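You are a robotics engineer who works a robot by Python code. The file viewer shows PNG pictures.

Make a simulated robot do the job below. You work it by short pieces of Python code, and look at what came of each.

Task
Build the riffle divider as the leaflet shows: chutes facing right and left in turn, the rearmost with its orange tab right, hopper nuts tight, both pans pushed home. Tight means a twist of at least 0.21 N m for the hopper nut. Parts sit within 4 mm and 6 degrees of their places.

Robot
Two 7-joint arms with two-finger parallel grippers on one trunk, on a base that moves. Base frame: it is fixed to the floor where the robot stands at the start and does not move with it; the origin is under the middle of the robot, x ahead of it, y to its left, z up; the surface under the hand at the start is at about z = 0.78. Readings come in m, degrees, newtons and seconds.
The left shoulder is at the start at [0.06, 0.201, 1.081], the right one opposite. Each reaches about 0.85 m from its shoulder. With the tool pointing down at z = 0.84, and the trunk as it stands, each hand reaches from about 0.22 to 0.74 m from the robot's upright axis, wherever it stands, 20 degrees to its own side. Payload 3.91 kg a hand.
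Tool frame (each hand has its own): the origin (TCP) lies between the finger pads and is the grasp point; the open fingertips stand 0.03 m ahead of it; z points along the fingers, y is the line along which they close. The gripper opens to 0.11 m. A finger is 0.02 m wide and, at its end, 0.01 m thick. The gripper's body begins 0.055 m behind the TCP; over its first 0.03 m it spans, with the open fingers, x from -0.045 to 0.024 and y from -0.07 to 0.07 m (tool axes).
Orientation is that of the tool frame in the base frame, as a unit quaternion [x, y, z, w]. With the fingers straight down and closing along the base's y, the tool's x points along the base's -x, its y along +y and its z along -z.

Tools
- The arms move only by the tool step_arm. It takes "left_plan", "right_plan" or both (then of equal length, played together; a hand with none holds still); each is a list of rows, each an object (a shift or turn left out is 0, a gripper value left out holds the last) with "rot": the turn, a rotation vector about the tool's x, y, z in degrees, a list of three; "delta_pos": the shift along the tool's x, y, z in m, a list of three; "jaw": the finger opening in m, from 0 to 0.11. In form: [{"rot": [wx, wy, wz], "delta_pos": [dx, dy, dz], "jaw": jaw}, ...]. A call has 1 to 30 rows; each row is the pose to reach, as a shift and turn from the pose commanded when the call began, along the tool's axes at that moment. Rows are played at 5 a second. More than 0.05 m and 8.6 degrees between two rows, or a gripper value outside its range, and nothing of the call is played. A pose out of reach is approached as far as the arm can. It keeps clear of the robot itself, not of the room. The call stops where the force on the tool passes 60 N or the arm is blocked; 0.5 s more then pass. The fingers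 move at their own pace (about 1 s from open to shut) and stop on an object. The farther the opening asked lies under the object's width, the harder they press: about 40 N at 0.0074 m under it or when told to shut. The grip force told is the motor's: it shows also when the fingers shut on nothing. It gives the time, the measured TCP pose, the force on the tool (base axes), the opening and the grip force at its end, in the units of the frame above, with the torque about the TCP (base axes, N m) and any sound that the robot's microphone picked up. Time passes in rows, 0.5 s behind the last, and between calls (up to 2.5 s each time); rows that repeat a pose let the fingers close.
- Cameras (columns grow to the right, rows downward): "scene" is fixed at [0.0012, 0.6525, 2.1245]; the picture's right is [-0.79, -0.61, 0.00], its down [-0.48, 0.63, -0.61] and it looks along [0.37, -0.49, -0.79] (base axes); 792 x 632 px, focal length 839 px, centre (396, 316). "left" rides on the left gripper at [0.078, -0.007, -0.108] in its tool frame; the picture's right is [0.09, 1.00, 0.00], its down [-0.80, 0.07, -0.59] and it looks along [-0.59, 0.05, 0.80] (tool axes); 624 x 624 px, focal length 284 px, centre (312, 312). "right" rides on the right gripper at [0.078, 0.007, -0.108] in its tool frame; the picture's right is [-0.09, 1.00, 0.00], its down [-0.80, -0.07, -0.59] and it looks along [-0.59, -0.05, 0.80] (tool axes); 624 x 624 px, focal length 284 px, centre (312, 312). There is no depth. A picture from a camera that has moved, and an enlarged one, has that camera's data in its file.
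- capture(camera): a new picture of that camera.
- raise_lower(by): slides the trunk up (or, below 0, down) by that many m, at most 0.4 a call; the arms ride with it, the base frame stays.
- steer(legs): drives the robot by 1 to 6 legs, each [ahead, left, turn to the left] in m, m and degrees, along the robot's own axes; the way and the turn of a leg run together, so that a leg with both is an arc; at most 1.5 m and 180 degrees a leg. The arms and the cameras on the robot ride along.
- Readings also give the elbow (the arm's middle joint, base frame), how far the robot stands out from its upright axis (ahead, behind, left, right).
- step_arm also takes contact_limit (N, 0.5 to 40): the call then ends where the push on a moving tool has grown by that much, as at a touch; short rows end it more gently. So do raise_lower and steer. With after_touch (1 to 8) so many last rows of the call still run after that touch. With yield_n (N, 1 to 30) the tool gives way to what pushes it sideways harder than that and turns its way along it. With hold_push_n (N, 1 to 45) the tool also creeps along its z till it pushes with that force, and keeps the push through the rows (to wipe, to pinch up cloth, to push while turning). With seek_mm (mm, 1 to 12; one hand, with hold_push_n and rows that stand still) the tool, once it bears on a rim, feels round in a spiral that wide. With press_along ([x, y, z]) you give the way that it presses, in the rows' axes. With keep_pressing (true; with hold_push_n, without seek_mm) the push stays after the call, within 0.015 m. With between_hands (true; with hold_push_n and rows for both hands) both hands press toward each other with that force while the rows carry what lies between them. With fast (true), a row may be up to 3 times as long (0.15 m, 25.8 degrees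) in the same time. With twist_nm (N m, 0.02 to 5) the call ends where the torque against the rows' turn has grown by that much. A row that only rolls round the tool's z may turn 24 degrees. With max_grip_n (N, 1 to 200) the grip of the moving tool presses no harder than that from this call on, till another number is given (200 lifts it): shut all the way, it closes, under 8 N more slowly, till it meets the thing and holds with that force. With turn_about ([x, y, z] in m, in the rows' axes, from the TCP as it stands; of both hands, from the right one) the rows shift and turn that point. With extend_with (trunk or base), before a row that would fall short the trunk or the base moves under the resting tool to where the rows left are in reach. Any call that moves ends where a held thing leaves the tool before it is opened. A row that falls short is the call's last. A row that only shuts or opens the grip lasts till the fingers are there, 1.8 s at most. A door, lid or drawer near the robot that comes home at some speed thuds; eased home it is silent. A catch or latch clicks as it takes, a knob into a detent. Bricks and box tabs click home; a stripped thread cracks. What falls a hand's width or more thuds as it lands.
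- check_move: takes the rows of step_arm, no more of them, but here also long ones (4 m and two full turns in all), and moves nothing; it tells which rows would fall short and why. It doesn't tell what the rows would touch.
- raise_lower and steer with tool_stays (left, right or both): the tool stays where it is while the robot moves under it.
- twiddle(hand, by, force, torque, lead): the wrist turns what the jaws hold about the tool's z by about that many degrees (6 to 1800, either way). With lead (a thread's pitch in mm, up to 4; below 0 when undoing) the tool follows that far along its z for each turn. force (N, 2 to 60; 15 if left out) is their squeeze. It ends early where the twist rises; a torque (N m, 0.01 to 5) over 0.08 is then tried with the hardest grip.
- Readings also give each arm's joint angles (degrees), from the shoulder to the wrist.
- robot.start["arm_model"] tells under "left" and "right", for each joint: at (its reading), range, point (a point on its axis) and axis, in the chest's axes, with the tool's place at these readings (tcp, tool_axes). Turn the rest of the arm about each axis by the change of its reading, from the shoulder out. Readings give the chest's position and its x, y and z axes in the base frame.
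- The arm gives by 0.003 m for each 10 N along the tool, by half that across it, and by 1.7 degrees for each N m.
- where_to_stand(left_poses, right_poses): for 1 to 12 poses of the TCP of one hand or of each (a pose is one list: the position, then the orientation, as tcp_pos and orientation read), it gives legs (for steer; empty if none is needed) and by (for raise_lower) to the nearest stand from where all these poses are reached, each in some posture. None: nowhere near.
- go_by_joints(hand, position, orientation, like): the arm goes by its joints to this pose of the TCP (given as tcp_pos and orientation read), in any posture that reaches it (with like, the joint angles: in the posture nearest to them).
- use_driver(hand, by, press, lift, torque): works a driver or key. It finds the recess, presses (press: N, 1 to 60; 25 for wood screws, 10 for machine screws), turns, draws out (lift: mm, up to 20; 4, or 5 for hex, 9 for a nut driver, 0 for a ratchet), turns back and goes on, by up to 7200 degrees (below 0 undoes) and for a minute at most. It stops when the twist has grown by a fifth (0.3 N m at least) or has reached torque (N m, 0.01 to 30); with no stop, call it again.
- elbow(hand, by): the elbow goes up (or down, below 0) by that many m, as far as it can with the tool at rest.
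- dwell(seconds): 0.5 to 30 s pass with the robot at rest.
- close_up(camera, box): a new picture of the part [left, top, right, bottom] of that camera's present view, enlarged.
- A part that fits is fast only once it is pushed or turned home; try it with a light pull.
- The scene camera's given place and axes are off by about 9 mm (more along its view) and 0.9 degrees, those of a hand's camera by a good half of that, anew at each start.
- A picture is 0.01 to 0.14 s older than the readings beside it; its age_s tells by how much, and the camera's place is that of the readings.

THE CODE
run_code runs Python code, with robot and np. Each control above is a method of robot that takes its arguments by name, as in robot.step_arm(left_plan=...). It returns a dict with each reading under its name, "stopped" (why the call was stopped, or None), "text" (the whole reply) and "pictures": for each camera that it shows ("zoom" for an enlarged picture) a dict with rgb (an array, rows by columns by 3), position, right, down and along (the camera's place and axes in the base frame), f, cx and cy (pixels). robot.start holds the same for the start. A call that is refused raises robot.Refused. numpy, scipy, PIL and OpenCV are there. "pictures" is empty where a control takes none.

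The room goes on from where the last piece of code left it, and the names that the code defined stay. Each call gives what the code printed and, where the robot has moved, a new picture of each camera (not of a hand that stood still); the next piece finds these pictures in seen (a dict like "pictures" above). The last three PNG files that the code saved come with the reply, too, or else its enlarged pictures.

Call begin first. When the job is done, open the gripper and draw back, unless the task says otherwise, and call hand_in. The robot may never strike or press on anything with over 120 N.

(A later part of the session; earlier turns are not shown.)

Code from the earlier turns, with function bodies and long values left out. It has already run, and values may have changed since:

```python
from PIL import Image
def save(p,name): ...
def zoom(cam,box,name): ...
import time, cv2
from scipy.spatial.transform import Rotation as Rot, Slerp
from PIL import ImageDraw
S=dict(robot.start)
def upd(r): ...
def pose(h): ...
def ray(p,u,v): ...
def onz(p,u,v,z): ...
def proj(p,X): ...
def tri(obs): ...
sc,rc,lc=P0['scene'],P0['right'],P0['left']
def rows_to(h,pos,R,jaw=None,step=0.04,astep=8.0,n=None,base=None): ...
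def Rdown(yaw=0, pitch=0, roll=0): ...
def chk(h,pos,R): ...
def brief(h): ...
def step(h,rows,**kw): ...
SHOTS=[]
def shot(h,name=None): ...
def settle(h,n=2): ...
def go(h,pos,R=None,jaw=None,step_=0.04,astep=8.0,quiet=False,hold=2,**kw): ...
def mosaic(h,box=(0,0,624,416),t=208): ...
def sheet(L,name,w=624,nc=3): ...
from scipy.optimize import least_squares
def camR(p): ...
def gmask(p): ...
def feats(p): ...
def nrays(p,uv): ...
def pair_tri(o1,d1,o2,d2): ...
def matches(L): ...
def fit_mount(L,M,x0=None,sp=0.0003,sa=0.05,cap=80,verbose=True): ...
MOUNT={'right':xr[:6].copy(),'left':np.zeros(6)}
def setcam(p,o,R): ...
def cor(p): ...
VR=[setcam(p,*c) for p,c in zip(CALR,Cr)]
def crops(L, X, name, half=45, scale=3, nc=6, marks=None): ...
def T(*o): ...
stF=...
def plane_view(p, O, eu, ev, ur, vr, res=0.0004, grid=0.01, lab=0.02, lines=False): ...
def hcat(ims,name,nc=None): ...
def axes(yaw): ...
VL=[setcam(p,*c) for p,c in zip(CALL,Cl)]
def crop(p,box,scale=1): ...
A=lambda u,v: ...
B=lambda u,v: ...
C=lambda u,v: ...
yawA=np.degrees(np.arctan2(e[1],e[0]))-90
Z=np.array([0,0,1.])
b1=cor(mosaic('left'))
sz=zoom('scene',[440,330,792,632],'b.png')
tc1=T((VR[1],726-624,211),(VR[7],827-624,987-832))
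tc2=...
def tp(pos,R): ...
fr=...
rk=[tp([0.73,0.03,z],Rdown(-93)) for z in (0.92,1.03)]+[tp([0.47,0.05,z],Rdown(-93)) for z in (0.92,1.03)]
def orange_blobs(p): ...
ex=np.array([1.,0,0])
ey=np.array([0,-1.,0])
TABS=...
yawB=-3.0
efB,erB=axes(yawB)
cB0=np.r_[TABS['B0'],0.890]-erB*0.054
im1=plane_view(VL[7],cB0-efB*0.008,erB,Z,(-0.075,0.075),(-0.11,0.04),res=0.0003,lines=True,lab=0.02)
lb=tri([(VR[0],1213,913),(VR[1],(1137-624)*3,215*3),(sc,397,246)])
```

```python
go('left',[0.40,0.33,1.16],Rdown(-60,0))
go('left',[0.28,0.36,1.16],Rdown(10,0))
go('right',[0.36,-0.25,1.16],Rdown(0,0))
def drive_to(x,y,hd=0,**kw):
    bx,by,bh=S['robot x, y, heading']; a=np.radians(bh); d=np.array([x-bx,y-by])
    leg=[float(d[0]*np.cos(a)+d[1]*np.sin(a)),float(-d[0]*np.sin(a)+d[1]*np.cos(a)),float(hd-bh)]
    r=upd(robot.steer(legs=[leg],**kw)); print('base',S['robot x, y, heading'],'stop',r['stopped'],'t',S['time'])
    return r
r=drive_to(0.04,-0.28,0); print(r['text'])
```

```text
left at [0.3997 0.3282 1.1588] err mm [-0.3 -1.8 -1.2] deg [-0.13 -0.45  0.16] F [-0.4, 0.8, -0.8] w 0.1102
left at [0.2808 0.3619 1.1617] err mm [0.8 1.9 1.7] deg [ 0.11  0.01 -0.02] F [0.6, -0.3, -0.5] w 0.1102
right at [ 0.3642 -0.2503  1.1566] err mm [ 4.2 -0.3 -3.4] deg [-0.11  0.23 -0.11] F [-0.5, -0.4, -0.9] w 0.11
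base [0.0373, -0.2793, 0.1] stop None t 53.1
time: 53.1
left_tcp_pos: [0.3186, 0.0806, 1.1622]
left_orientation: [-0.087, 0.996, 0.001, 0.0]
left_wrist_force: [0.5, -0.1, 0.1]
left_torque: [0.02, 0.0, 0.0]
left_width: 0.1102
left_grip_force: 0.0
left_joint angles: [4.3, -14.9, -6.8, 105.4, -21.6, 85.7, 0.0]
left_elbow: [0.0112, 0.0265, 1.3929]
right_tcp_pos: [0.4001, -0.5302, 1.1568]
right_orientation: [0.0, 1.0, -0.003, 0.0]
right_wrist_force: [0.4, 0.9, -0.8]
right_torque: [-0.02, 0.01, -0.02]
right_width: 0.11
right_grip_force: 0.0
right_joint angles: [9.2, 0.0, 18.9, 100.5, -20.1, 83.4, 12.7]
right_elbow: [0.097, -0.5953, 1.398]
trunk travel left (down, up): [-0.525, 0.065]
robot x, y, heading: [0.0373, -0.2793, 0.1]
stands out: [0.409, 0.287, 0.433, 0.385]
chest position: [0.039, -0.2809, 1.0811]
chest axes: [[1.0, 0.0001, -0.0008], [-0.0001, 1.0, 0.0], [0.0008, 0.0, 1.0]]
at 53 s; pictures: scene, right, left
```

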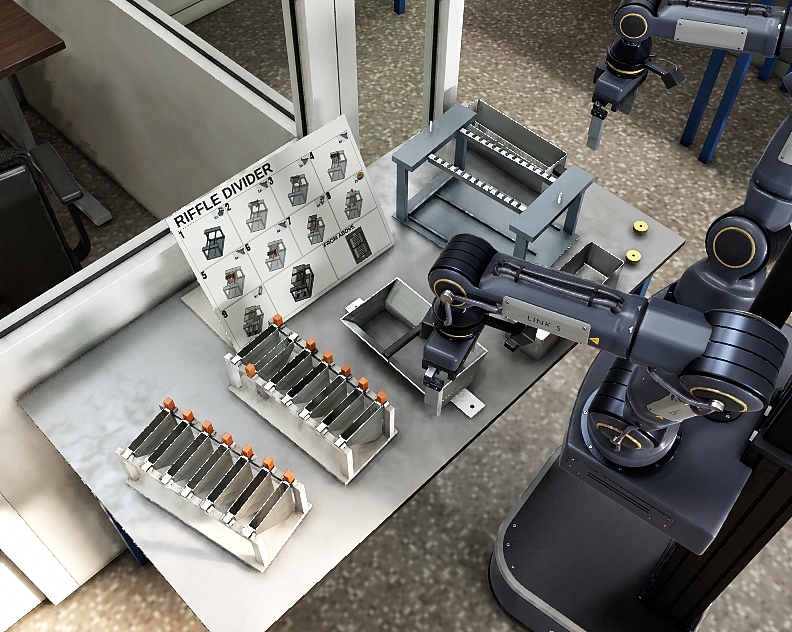

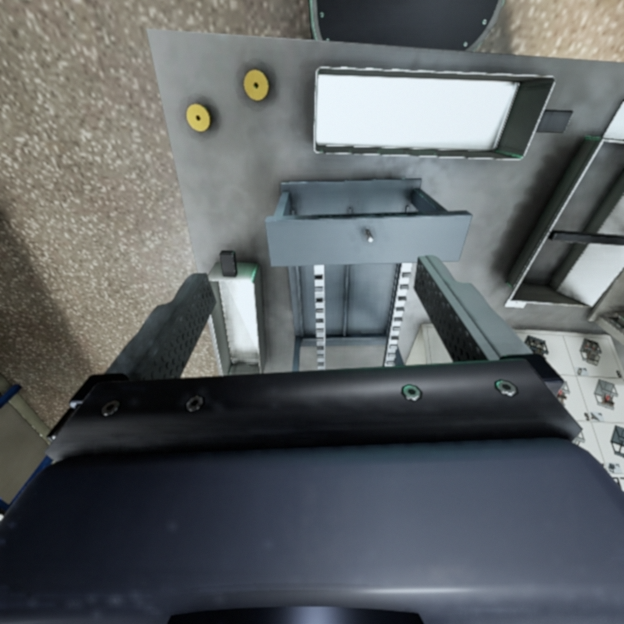

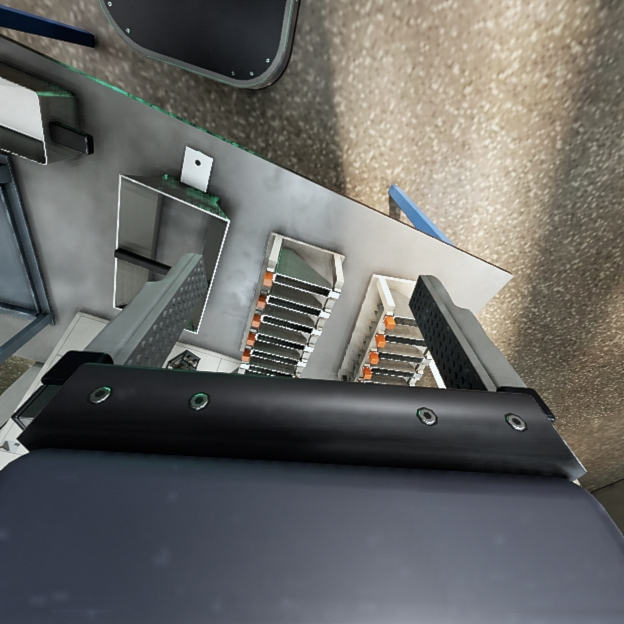

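```python
r=upd(robot.raise_lower(by=0.04)); print(S['chest position'],S['right_tcp_pos'],S['trunk travel left (down, up)'])
for pos,R in [([0.711,-0.545,1.00],Rdown(-93)),([0.711,-0.545,1.10],Rdown(-93)),([0.70,-0.437,1.0],Rdown(87)),([0.70,-0.437,1.10],Rdown(87))]:
    print(pos,chk('right',pos,R)[:250])
V2=[]
for pos,R in [([0.58,-0.54,1.07],Rdown(-93)),([0.67,-0.545,1.07],Rdown(-93)),([0.66,-0.49,1.08],Rdown(-3,0)),([0.66,-0.435,1.07],Rdown(87)),([0.55,-0.43,1.07],Rdown(87))]:
    c=chk('right',pos,R); print(c[:150])
    if 'every row' in c:
        go('right',pos,R); V2.append(mosaic('right')); print(S['right_joint angles'])
sheet(V2,'a.png')
```

```text
[0.0391, -0.2812, 1.1204] [0.4015, -0.5303, 1.1961] [-0.565, 0.025]
[0.711, -0.545, 1.0] every row is in reach
[0.711, -0.545, 1.1] every row is in reach
[0.7, -0.437, 1.0] every row is in reach
[0.7, -0.437, 1.1] every row is in reach
every row is in reach
right at [ 0.5776 -0.5408  1.0712] err mm [-2.4 -0.8  1.2] deg [ 0.08  0.08 -0.16] F [-0.1, -0.2, -0.1] w 0.11
[1.8, 34.2, 2.7, 76.8, -22.8, 70.8, 101.5]
every row is in reach
right at [ 0.6731 -0.5432  1.0713] err mm [3.1 1.8 1.3] deg [ 0.08  0.08 -0.08] F [0.3, -0.3, -0.4] w 0.11
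[1.9, 51.8, 3.8, 45.6, -23.1, 83.5, 96.3]
every row is in reach
right at [ 0.6589 -0.4907  1.0795] err mm [-1.1 -0.7 -0.5] deg [0.   0.   0.25] F [0.5, -0.1, 0.5] w 0.11
[3.3, 50.3, 18.8, 52.4, -34.4, 83.8, 17.6]
every row is in reach
right at [ 0.6605 -0.4358  1.0687] err mm [ 0.5 -0.8 -1.3] deg [-0.16  0.   -0.24] F [-0.5, -0.3, 0.0] w 0.11
[3.4, 55.1, 31.6, 52.4, -44.8, 86.0, -62.4]
every row is in reach
right at [ 0.5503 -0.4303  1.07  ] err mm [ 0.3 -0.3  0. ] deg [ 0.23 -0.41  0.25] F [0.7, 0.5, -0.2] w 0.11
[10.4, 38.1, 35.5, 85.6, -41.6, 74.4, -51.0]
at 66 s; pictures: scene, right, left, a.png
```

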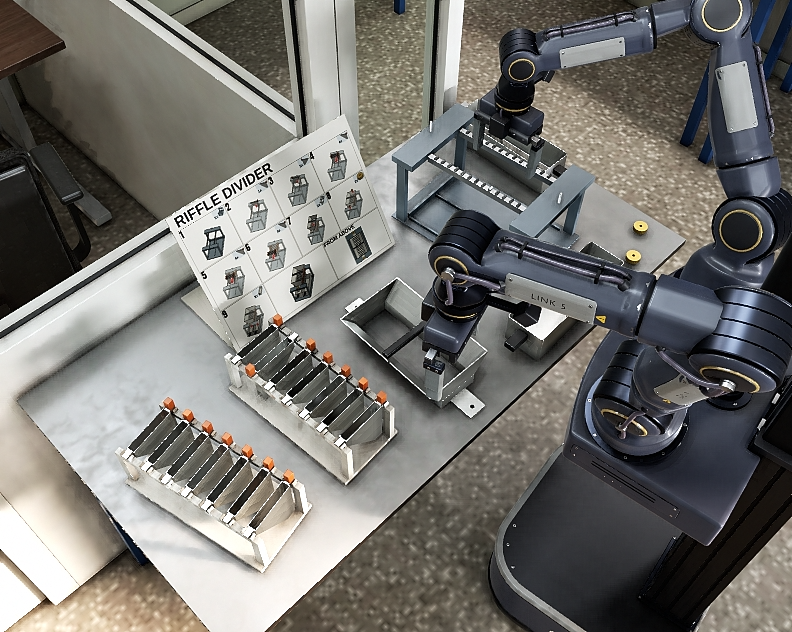

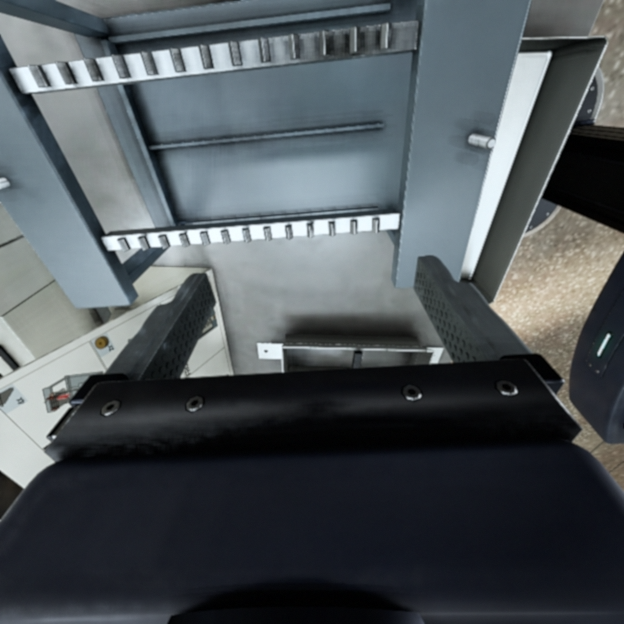

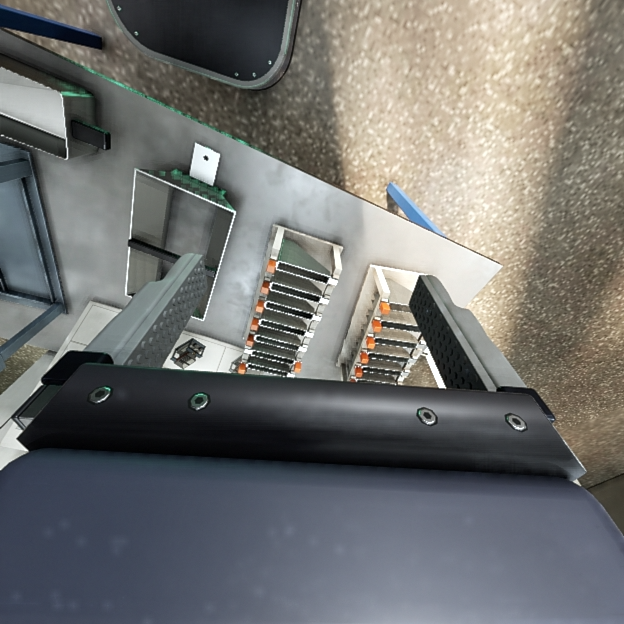

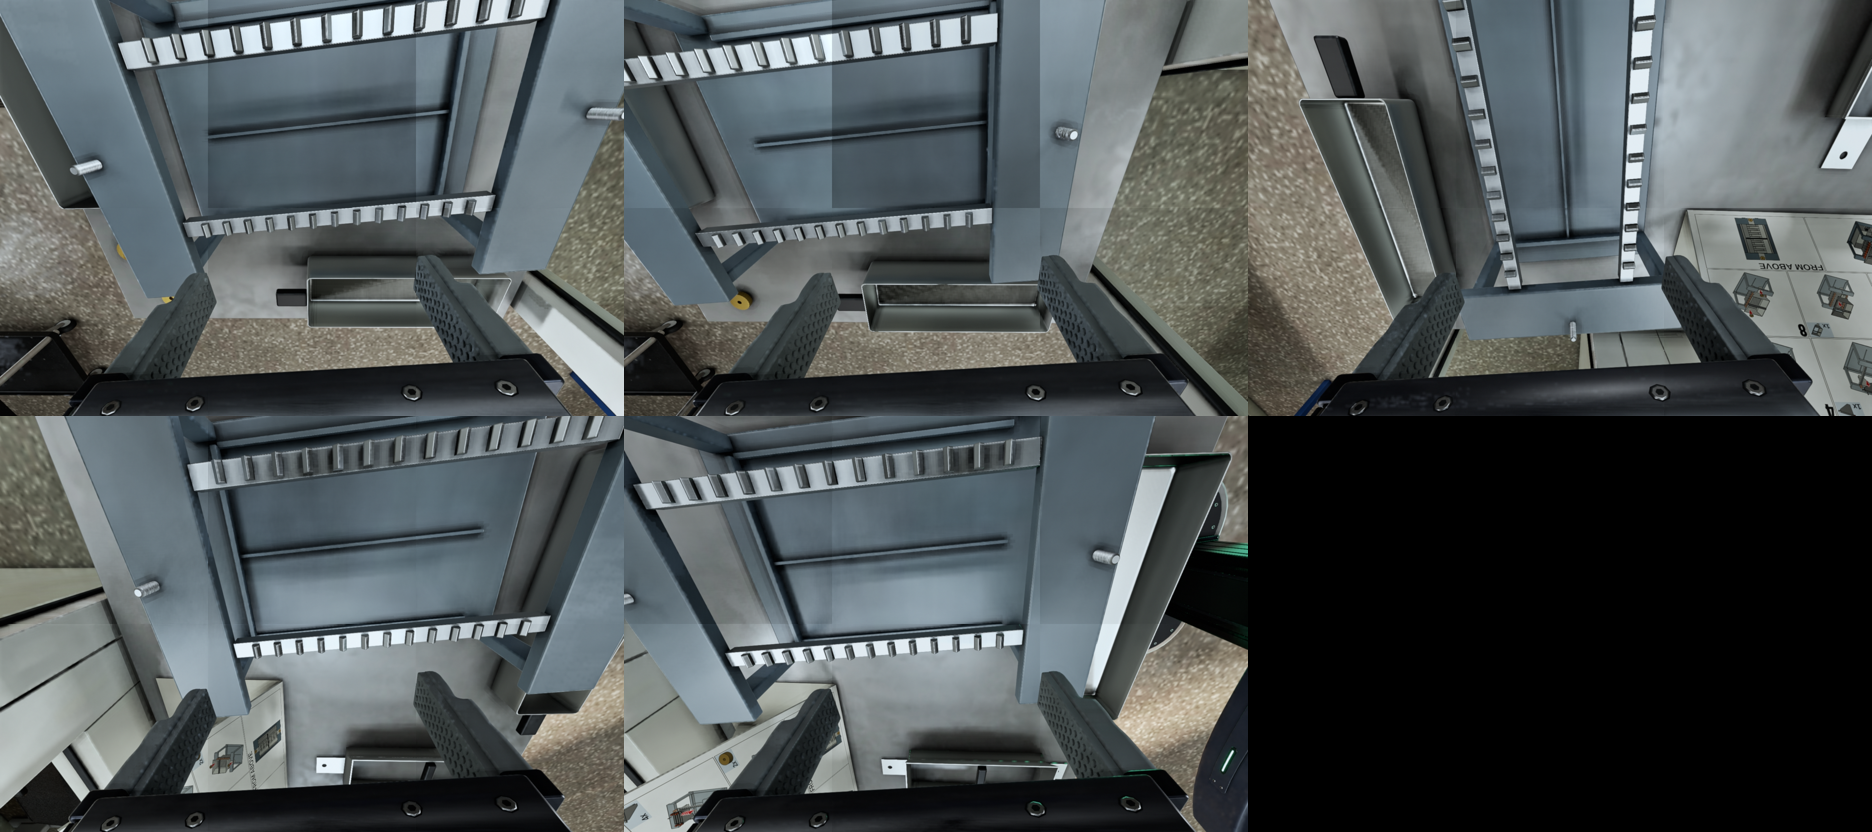

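```python
W=[cor(p) for p in V2]
w0,w1,w2,w3,w4=W
stR=T((w1,1073-624,134),(w2,1573-1248,338),(w3,139,593-416),(w0,622,115)); print('stR',stR)
stF2=T((w0,76,169),(w4,1115-624,560-416)); print('stF2',stF2,stF)
ends=dict(
 RLout=T((w0,543,-4),(w1,997-624,14),(w2,1633-1248,281),(w3,238,657-416),(w4,733-624,667-416)),
 RLin=T((w0,544,17),(w1,997-624,41),(w2,1620-1248,282),(w3,234,643-416),(w4,727-624,653-416)),
 RRin=T((w0,493,196),(w1,992-624,208),(w2,1520-1248,288),(w3,195,491-416),(w4,646-624,510-416)),
 RRout=T((w0,489,210),(w1,991-624,223),(w2,1508-1248,289),(w3,188,464-416),(w4,635-624,485-416)),
 FLin=T((w0,128,69),(w3,549,617-416),(w4,1022-624,630-416)),
 FLout=T((w0,119,44),(w3,545,631-416),(w4,1021-624,645-416)),
 FRin=T((w0,185,222),(w1,697-624,233),(w4,1039-624,464-416)),
 FRout=T((w0,190,237),(w1,703-624,247),(w4,1040-624,437-416)))
for k,v in ends.items(): print(k,v)
d=stR[0]-stF[0]; fyaw=np.degrees(np.arctan2(d[1],d[0])); print(fyaw,np.linalg.norm(d))
ef,er=axes(fyaw); FC=np.r_[((stR[0]+stF[0])/2)[:2],0.954]
hcat([plane_view(p,FC,ef,-er,(-0.18,0.18),(-0.075,0.075),res=0.0002,lines=False) for p in (w0,w1,w3,w4)],'a.png',nc=1)
```

```text
stR (array([ 0.7619, -0.4935,  0.9842]), [0.0003, 0.0018, 0.0011, 0.0008])
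stF2 (array([ 0.442 , -0.4744,  0.9878]), [0.0006, 0.0006]) (array([ 0.4411, -0.4764,  0.989 ]), [0.0004, 0.0006, 0.0008, 0.0004, 0.0003, 0.0005, 0.0002])
RLout (array([ 0.7223, -0.4333,  0.9562]), [0.0036, 0.0007, 0.0015, 0.0008, 0.0016])
RLin (array([ 0.7234, -0.4439,  0.9543]), [0.0014, 0.0002, 0.0021, 0.0002, 0.0008])
RRin (array([ 0.7169, -0.5376,  0.9571]), [0.0019, 0.0007, 0.0021, 0.0006, 0.0018])
RRout (array([ 0.7166, -0.5494,  0.9557]), [0.002, 0.0005, 0.0022, 0.0006, 0.0014])
FLin (array([ 0.4855, -0.4312,  0.9595]), [0.0015, 0.0006, 0.001])
FLout (array([ 0.4863, -0.4207,  0.961 ]), [0.0011, 0.0007, 0.0007])
FRin (array([ 0.4799, -0.524 ,  0.9575]), [0.0012, 0.0007, 0.0006])
FRout (array([ 0.4814, -0.5345,  0.9621]), [0.001, 0.0006, 0.0005])
-3.0458400243574375 0.32131355515224264
at 66 s; pictures: none, as the robot has not moved
```

View /workdir/runs/start0/a.png

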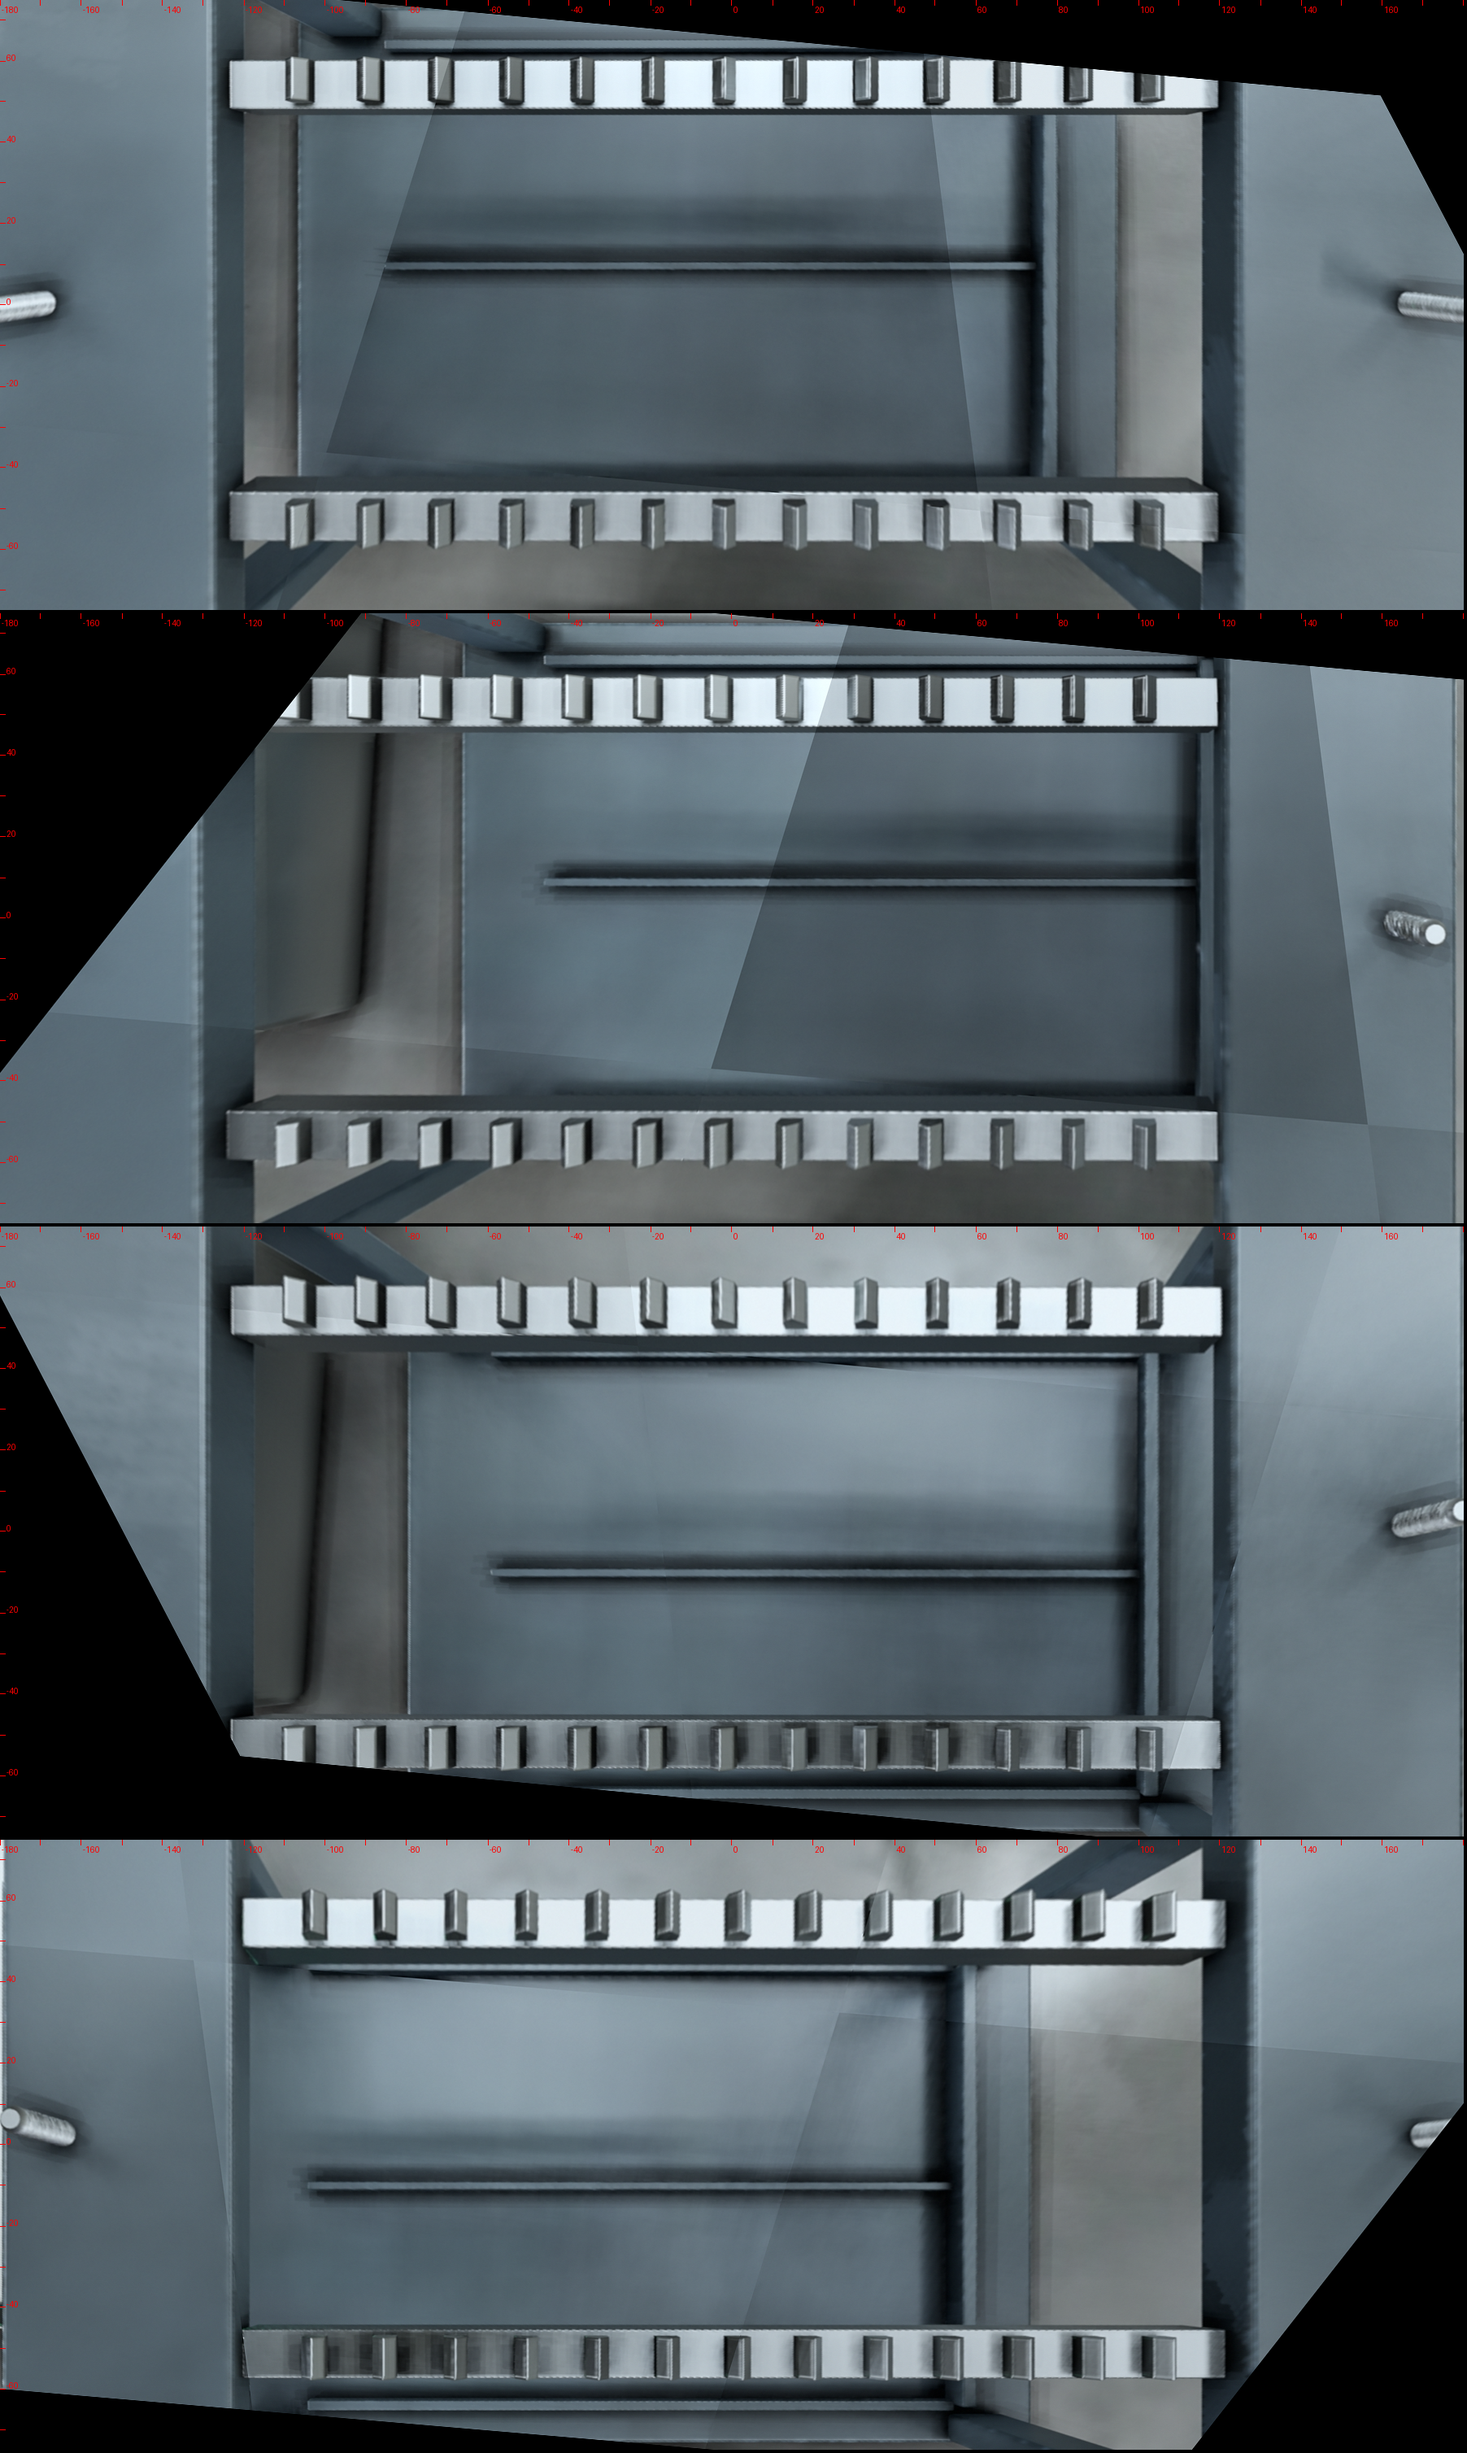

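```python
FC=FC+ef*(-0.0012)-er*0.0009; print(FC,fyaw)
go('right',[0.50,-0.48,1.15],Rdown(0))
go('right',[0.48,-0.48,1.15],Rdown(-93),jaw=0.026)
r=drive_to(0.10,0.28,0)
print(S['right_tcp_pos'],S['chest position'])
for k in ('A6','B6','B0','A0'):
    for z in (0.925,1.04): print(k,z,chk('right',[*TABS[k],z],Rdown(-90))[:120])
print('B5',chk('right',[*TABS['B5'],0.925],Rdown(87))[:120])
go('right',[*TABS['B0'],0.975],Rdown(yawB-90))
m=cor(mosaic('right')); sheet([m],'a.png',w=1248,nc=1)
```

```text
[ 0.6003 -0.484   0.954 ] -3.0458400243574375
right at [ 0.4996 -0.4792  1.1511] err mm [-0.4  0.8  1.1] deg [-0.11  0.57 -0.23] F [-1.5, -0.9, -0.3] w 0.11
right at [ 0.4804 -0.4797  1.149 ] err mm [ 0.4  0.3 -1. ] deg [ 0.08 -0.08  0.25] F [-0.7, 0.4, 0.3] w 0.0265
base [0.1038, 0.2671, 0.1] stop None t 75.0
[0.5428, 0.0687, 1.1497] [0.1017, 0.2678, 1.1205]
A6 0.925 every row is in reach
A6 1.04 every row is in reach
B6 0.925 every row is in reach
B6 1.04 every row is in reach
B0 0.925 every row is in reach
B0 1.04 every row is in reach
A0 0.925 every row is in reach
A0 1.04 every row is in reach
B5 every row is in reach
right at [0.4652 0.0525 0.9737] err mm [-1.2  0.9 -1.3] deg [ 0.16 -0.   -0.16] F [0.3, -0.4, 0.2] w 0.0265
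at 77 s; pictures: scene, right, left, a.png
```

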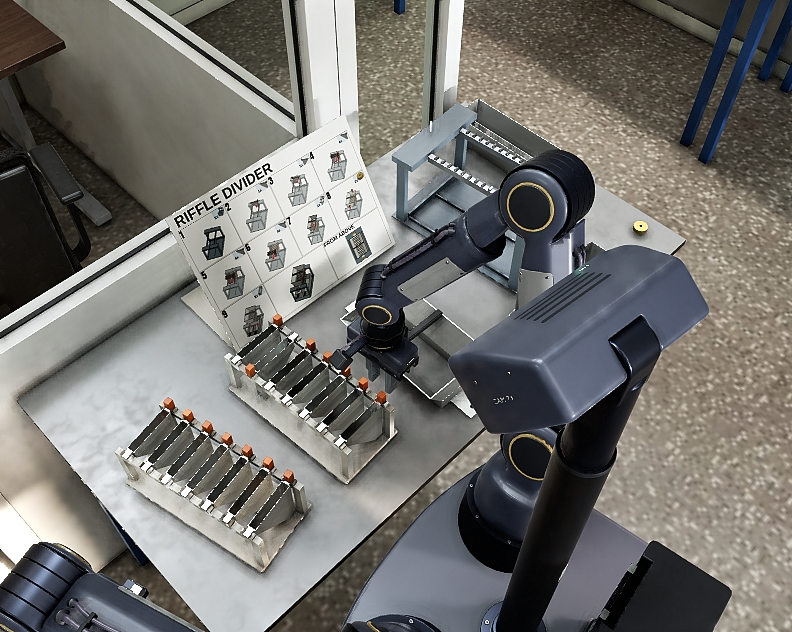

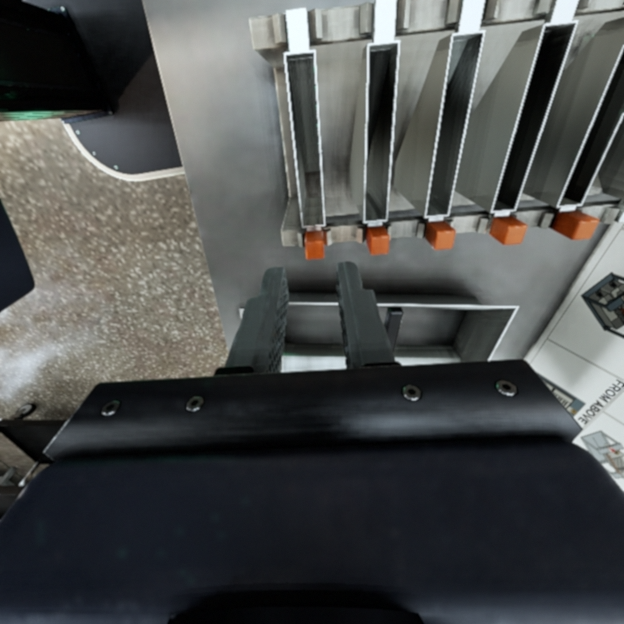

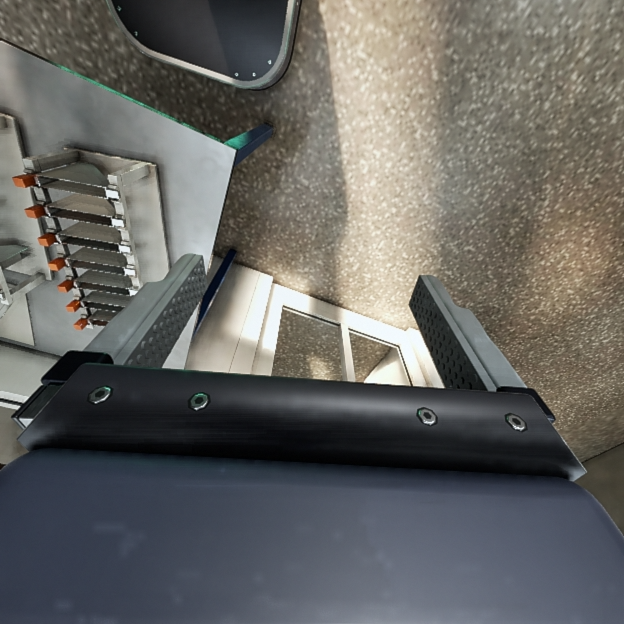

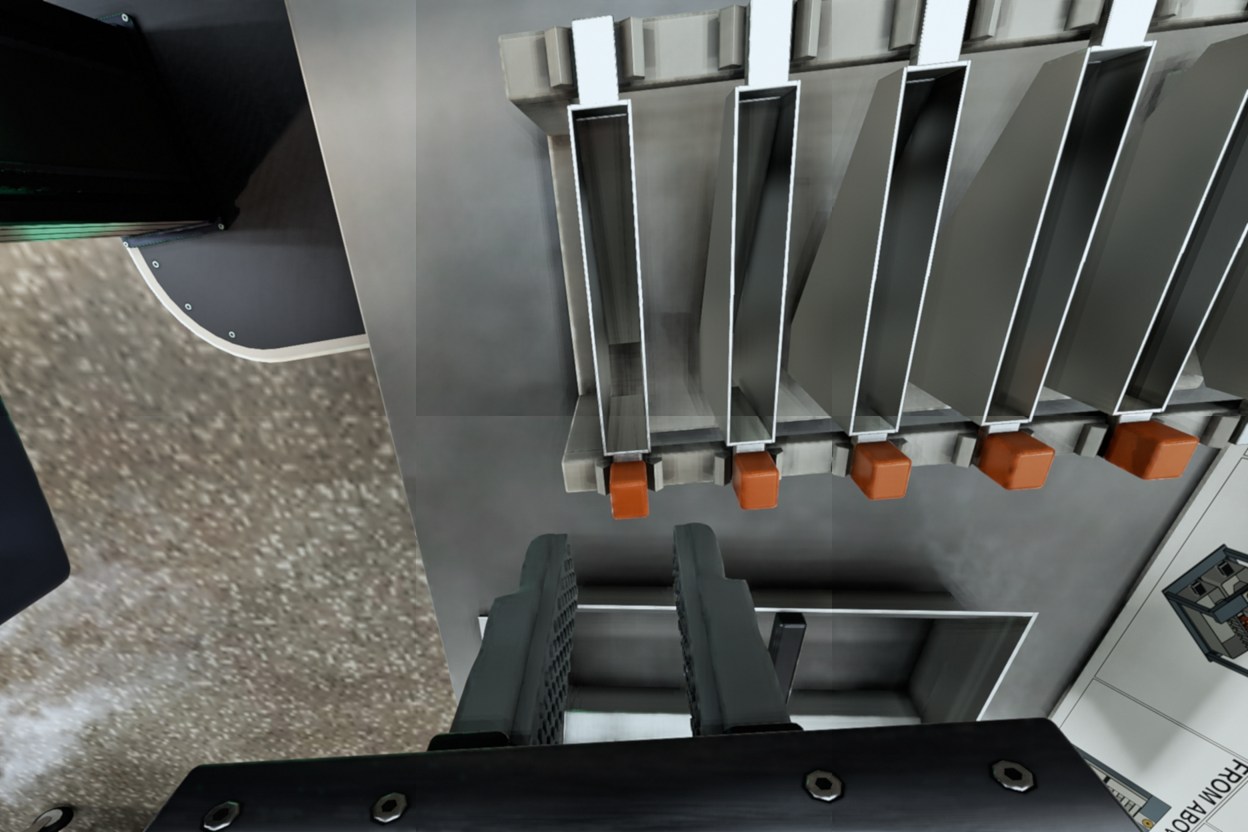

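```python
from scipy.ndimage import map_coordinates, gaussian_filter, gaussian_filter1d
def gray(p):
    if 'g' not in p: p['g']=gaussian_filter(np.asarray(p['rgb']).astype(np.float32).mean(2),0.7)
    return p['g']
def seg(a,b,n,kind,out=(0,0,0)):
    a=np.array(a,float)*1e-3;b=np.array(b,float)*1e-3;t=(b-a)/np.linalg.norm(b-a)
    return [(a+(b-a)*(i+0.5)/n,t,kind,np.array(out,float)) for i in range(n)]
def fit_edges(p,model,pos,R,sd_t=(3,3,3),sd_r=(2,2,2),Ls=(10,6,3,2),pivot=(0,0,0),thr=4,mask=None,guess=None):
    # kind 2: bright ridge; 1: bright inside, dark toward 'out'; -1: the reverse; 0: any edge
    g=gray(p);H,Wd=g.shape; P=np.array([m[0] for m in model]);Tn=np.array([m[1] for m in model]);K=np.array([m[2] for m in model]);On=np.array([m[3] for m in model])
    pv=np.array(pivot,float); sd=np.r_[sd_t,sd_r].astype(float)
    def ps(x):
        dR=Rot.from_rotvec(x[3:],degrees=True); return pos+R.apply(x[:3]*1e-3+pv-dR.apply(pv)),R*dR
    x=np.zeros(6) if guess is None else np.array(guess,float)
    for L in Ls:
        o,Rr=ps(x); uv=proj(p,o+Rr.apply(P)); t=proj(p,o+Rr.apply(P+Tn*1e-3))-uv; t/=np.linalg.norm(t,axis=1,keepdims=True)
        n=np.c_[-t[:,1],t[:,0]]; s=np.sign(np.einsum('ij,ij->i',proj(p,o+Rr.apply(P+On*1e-3))-uv,n)); s[s==0]=1; n*=s[:,None]
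        ds=np.arange(-L-5,L+5.01,0.5); prof=0
        for k in(-3,-1.5,0,1.5,3):
            q=uv[:,None]+ds[None,:,None]*n[:,None]+k*t[:,None]; prof=prof+map_coordinates(g,[q[...,1]-0.5,q[...,0]-0.5],order=1,mode='nearest')/5
        d1=gaussian_filter1d(prof,1.5,axis=1,order=1)*2
        sm=gaussian_filter1d(prof,2,axis=1); rid=(sm-np.maximum(np.roll(sm,9,1),np.roll(sm,-9,1)))/3
        resp=np.where(K[:,None]==2,rid,np.where(K[:,None]==0,np.abs(d1),-K[:,None]*d1))
        d2=-gaussian_filter1d(prof,3,axis=1,order=2)
        inw=np.abs(ds)<=L
        j=np.argmax(np.where(inw,resp*(1-0.3*(ds/L)**2),-1e9),1); ar=np.arange(len(j))
        rr=np.where(K[:,None]==2,d2,resp)
        for _ in range(2):
            j=np.clip(j+(rr[ar,j+1]>rr[ar,j]).astype(int)-(rr[ar,j-1]>rr[ar,j]).astype(int),1,len(ds)-2)
        den=rr[ar,j-1]-2*rr[ar,j]+rr[ar,j+1]; off=ds[j]+0.5*np.clip(0.5*(rr[ar,j-1]-rr[ar,j+1])/np.where(np.abs(den)<1e-6,-1,den),-1,1)
        tgt=uv+off[:,None]*n
        ok=(resp[ar,j]>thr)&(tgt[:,0]>6)&(tgt[:,0]<Wd-6)&(tgt[:,1]>6)&(tgt[:,1]<H-6)&(np.abs(off)<L+0.4)
        for c in range(2):
            ok&=~((np.abs((tgt[:,c]+312)%624-312)<4)&(np.abs(n[:,c])>0.5))
        if mask is not None: ok&=mask(uv)
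        def res(y):
            o,Rr=ps(y); r=np.einsum('ij,ij->i',proj(p,o+Rr.apply(P[ok]))-tgt[ok],n[ok])/max(0.7,L/4)
            return np.r_[np.sign(r)*np.sqrt(2*np.log1p(r*r/2)),y/sd]
        x=least_squares(res,x).x
    o,Rr=ps(x); r=np.einsum('ij,ij->i',proj(p,o+Rr.apply(P))-tgt,n)
    return dict(pos=o,R=Rr,x=x,n=int(ok.sum()),N=len(P),rms=float(np.sqrt(np.mean(r[ok]**2))) if ok.any() else 99,ok=ok,r=r,uv=proj(p,o+Rr.apply(P)),tgt=tgt)
CH=seg((-43,7.6,0),(43,7.6,0),24,2)+seg((-43,-7.6,0),(43,-7.6,0),24,2)+seg((-44.6,-6,0),(-44.6,6,0),6,-1,(-1,0,0))*0\
  +seg((-44.2,-5.5,0),(-44.2,5.5,0),6,1,(1,0,0))+seg((44.2,-5.5,0),(44.2,5.5,0),6,1,(-1,0,0))\
  +seg((-58,5,0),(-47,5,0),4,1,(0,1,0))+seg((-58,-5,0),(-47,-5,0),4,1,(0,-1,0))+seg((-60,-3.5,0),(-60,3.5,0),3,1,(-1,0,0))
def Rz(a): return Rot.from_euler('z',a,degrees=True)
def overlay(p,fits,box=None,scale=1,extra=None):
    im=Image.fromarray(np.asarray(p['rgb']).astype(np.uint8)); d=ImageDraw.Draw(im)
    for f in fits:
        for (u,v),k in zip(f['uv'],f['ok']): d.ellipse([u-2,v-2,u+1,v+1],fill=(0,200,0) if k else (255,0,0))
    for (u,v) in ([] if extra is None else extra): d.ellipse([u-3,v-3,u+2,v+2],fill=(255,0,255))
    if box: im=im.crop(box)
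    return im.resize((int(im.width*scale),int(im.height*scale)),Image.LANCZOS)
CYAW={k:(yawA-90 if k[0]=='A' else yawB-90) for k in TABS}; CYAW['B5']=yawB+90
def rack_pose(k):
    R=Rz(CYAW[k]); return np.r_[TABS[k],0.890]-R.apply([0.054,0,0]),R
fs=[]
for k in ('B0','B1','B2','B3'):
    f=fit_edges(m,CH,*rack_pose(k),sd_t=(3,3,3),sd_r=(0.2,0.5,2),Ls=(14,8,4,2)); fs.append(f)
    print(k,f['x'],f['n'],f['N'],round(f['rms'],2),'tab',f['pos']+f['R'].apply([0.054,0,0]))
overlay(m,fs,(700,0,1872,900)).save('a.png')
```

```text
B0 [-0.6175  1.4372 -2.4323 -0.0013 -0.1655 -0.4635] 71 71 0.25 tab [0.4674 0.0522 0.8877]
B1 [-1.8407  0.929  -2.3374  0.0216 -0.1527 -0.4427] 68 71 0.25 tab [0.5096 0.0496 0.8878]
B2 [-1.7933  0.3534 -2.2738  0.0306 -0.1417 -0.439 ] 66 71 0.18 tab [0.5505 0.0473 0.8879]
B3 [-1.5134  0.0468 -2.0261  0.0464 -0.0206 -0.3471] 64 71 0.24 tab [0.5938 0.0445 0.888 ]
at 77 s; pictures: a.png
```

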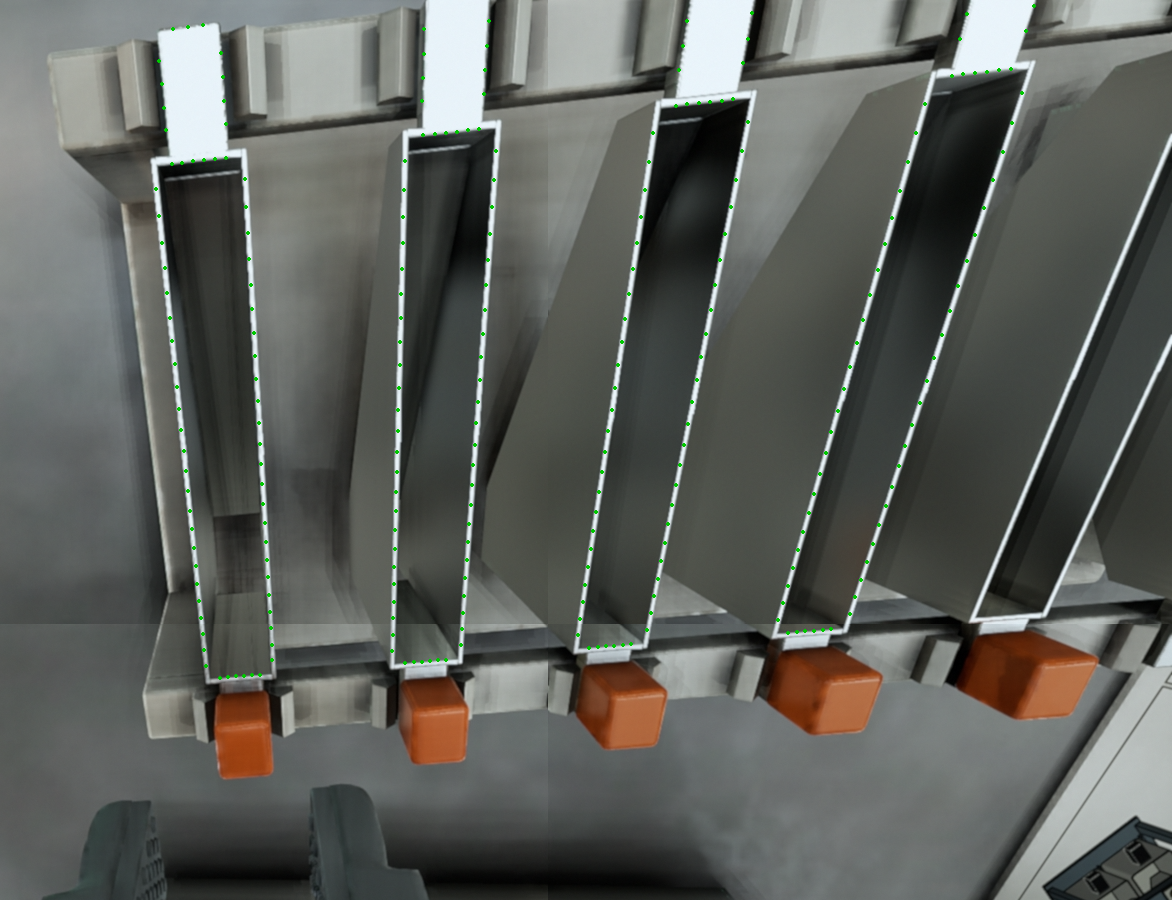

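```python
def mount_of(h):
    L=[p for p in SHOTS if p['cam']==h]
    ps=np.array([Rot.from_quat(p['q']).inv().apply(p['position']-p['tcp']) for p in L]); Rm=Rot.concatenate([Rot.from_quat(p['q']).inv()*Rot.from_matrix(camR(p)) for p in L]).mean()
    print(h,len(L),ps.mean(0)*1000,ps.std(0)*1000,Rm.as_matrix().T)
    return ps.mean(0),Rm
TC={}
for h in('right','left'):
    pm,Rm=mount_of(h); x=MOUNT[h]; TC[h]=(pm+Rm.apply(x[:3]*1e-3),Rm*Rot.from_rotvec(x[3:6],degrees=True))
def toolof(p):
    pm,Rm=TC[p['cam']]; Rt=Rot.from_matrix(camR(p))*Rm.inv(); return p['position']-Rt.apply(pm),Rt
def look(h='right',box=(0,0,624,416)): return cor(mosaic(h,box))
def relgo(p,pos,R,jaw=None,step_=0.02,astep=5,hold=2,**kw):
    h=p['cam']; rows=rows_to(h,pos,R,jaw,step_,astep,base=toolof(p)); rows=rows+[rows[-1]]*hold
    r=step(h,rows,**kw)
    if r['stopped'] or 'short' in r['text']: print('!!',r['stopped'])
    return r
RD=Rdown(0); GZ=0.0355
def level(R): 
    a=R.apply([1,0,0]); return Rz(np.degrees(np.arctan2(a[1],a[0])))
f=fs[0]
relgo(m,f['pos']+f['R'].apply([0.054,0,GZ]),level(f['R'])*RD,contact_limit=5); brief('right')
m2=look(); f2=fit_edges(m2,CH,f['pos'],f['R'],sd_r=(0.2,0.5,2),Ls=(14,8,4,2))
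def inhand(p,f):
    pt,Rt=toolof(p); return Rt.inv().apply(f['pos']+f['R'].apply([0.054,0,0])-pt)*1000,((Rt*RD.inv()).inv()*f['R']).as_rotvec(degrees=True)
print(f2['n'],f2['rms'],inhand(m2,f2))
overlay(m2,[f2],(600,0,1400,1100),0.8).save('a.png')
```

```text
right 16 [  77.5143    6.9316 -108.8195] [0.913  1.1615 0.8534] [[-0.0882  0.9961  0.0003]
 [-0.8011 -0.0708 -0.5943]
 [-0.592  -0.0526  0.8042]]
left 9 [  77.5803   -6.8749 -107.6791] [1.0169 0.9986 0.3493] [[ 0.0878  0.9961  0.    ]
 [-0.8008  0.0706 -0.5947]
 [-0.5924  0.0522  0.8039]]
right p [0.4676 0.0544 0.9246] F [0.2, 0.2, 0.2] T [0.0, -0.01, 0.01] w 0.0265 g 0.0 stop None
65 0.3641925582910769 (array([-0.4291, -1.9465, 35.6188]), array([-0.0292, -0.9969, -0.3358]))
at 80 s; pictures: scene, right, a.png
```

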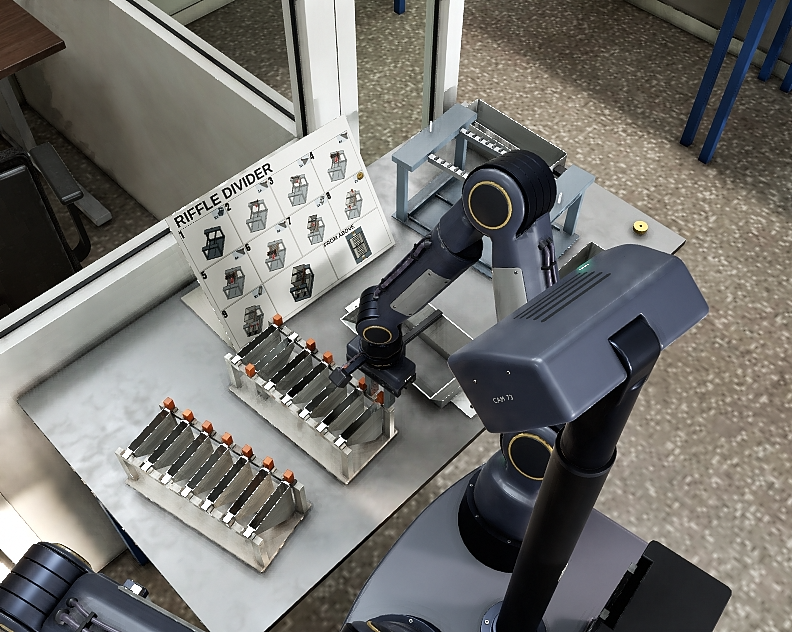

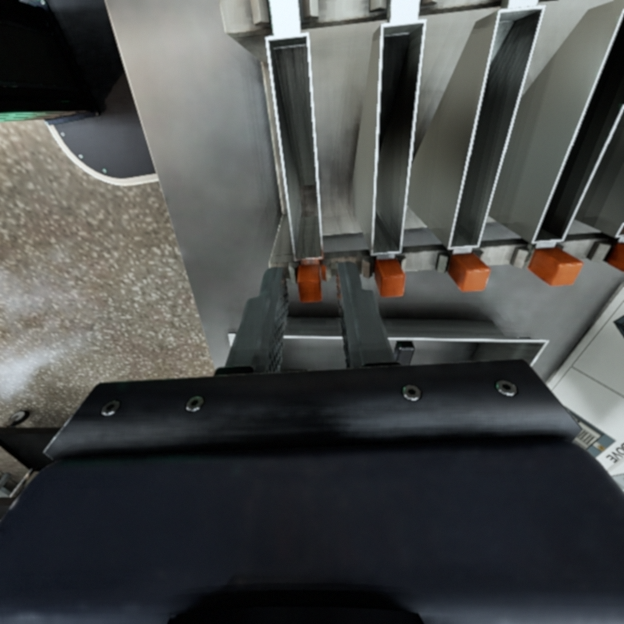

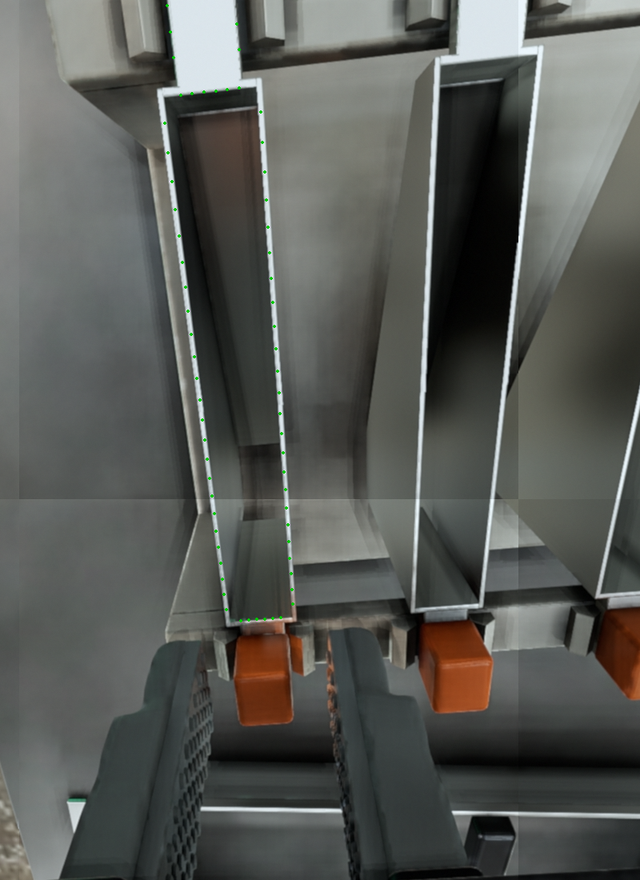

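```python
def tstep(h,d=(0,0,0),rot=(0,0,0),n=1,hold=2,jaw=None,**kw):
    rows=[{'delta_pos':[float(x)*(i+1)/n for x in d],'rot':[float(x)*(i+1)/n for x in rot]} for i in range(n)]
    if jaw is not None:
        for r in rows: r['jaw']=float(jaw)
    r=step(h,rows+[rows[-1]]*hold,**kw)
    if r['stopped']: print('stopped:',r['stopped'])
    return r
CB=(208,0,416,416)
def chute_in_view(p,hand,sd_r=(0.2,3,2),Ls=(20,10,4,2)):
    pt,Rt=toolof(p); R=Rt*RD.inv()*Rot.from_rotvec(hand[1],degrees=True)
    return fit_edges(p,CH,pt+Rt.apply(hand[0]*1e-3)-R.apply([0.054,0,0]),R,sd_r=sd_r,Ls=Ls,pivot=(0.054,0,0))
hand=inhand(m2,f2)
tstep('right',(0,-0.001,0)); q=look(box=CB); f3=chute_in_view(q,hand); print(f3['n'],f3['rms'],inhand(q,f3),f3['pos'],f2['pos'],f['pos'])
tstep('right',jaw=0.0,hold=6); brief('right')
q=look(box=CB); f3=chute_in_view(q,hand); print(f3['n'],f3['rms'],inhand(q,f3))
tstep('right',(0,0,-0.02),n=4,contact_limit=8); brief('right')
q=look(box=CB); f3=chute_in_view(q,hand); print(f3['n'],f3['rms'],inhand(q,f3))
upd(robot.dwell(seconds=10)); brief('right')
q=look(box=CB); f3=chute_in_view(q,hand); print(f3['n'],f3['rms'],inhand(q,f3))
overlay(q,[f3],(0,0,624,1000),0.8).save('a.png')
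```

```text
65 0.35204090953590506 (array([-0.2451, -1.9023, 35.3382]), array([-0.045 , -1.7874, -0.2739])) [0.4695 0.1059 0.8899] [0.4695 0.1057 0.8902] [0.4707 0.1061 0.8876]
right p [0.4655 0.0538 0.9243] F [0.3, 1.2, -0.6] T [0.01, -0.02, -0.03] w 0.0112 g 40.2 stop None
65 0.32856819313519825 (array([-0.7942, -1.1399, 34.7858]), array([-0.0485, -1.4493, -0.0565]))
right p [0.4669 0.0544 0.945 ] F [0.2, 1.2, -0.7] T [-0.04, 0.03, 0.01] w 0.0112 g 40.3 stop None
63 0.3303204861107496 (array([-0.8045, -1.1343, 34.8109]), array([-0.0451, -1.3362, -0.0628]))
right p [0.4668 0.0544 0.9449] F [0.5, -0.3, -0.9] T [-0.01, 0.0, 0.01] w 0.0112 g 39.8 stop None
63 0.3240413848448967 (array([-0.787 , -1.116 , 34.7438]), array([-0.0449, -1.4711, -0.0541]))
at 94 s; pictures: scene, right, a.png
```

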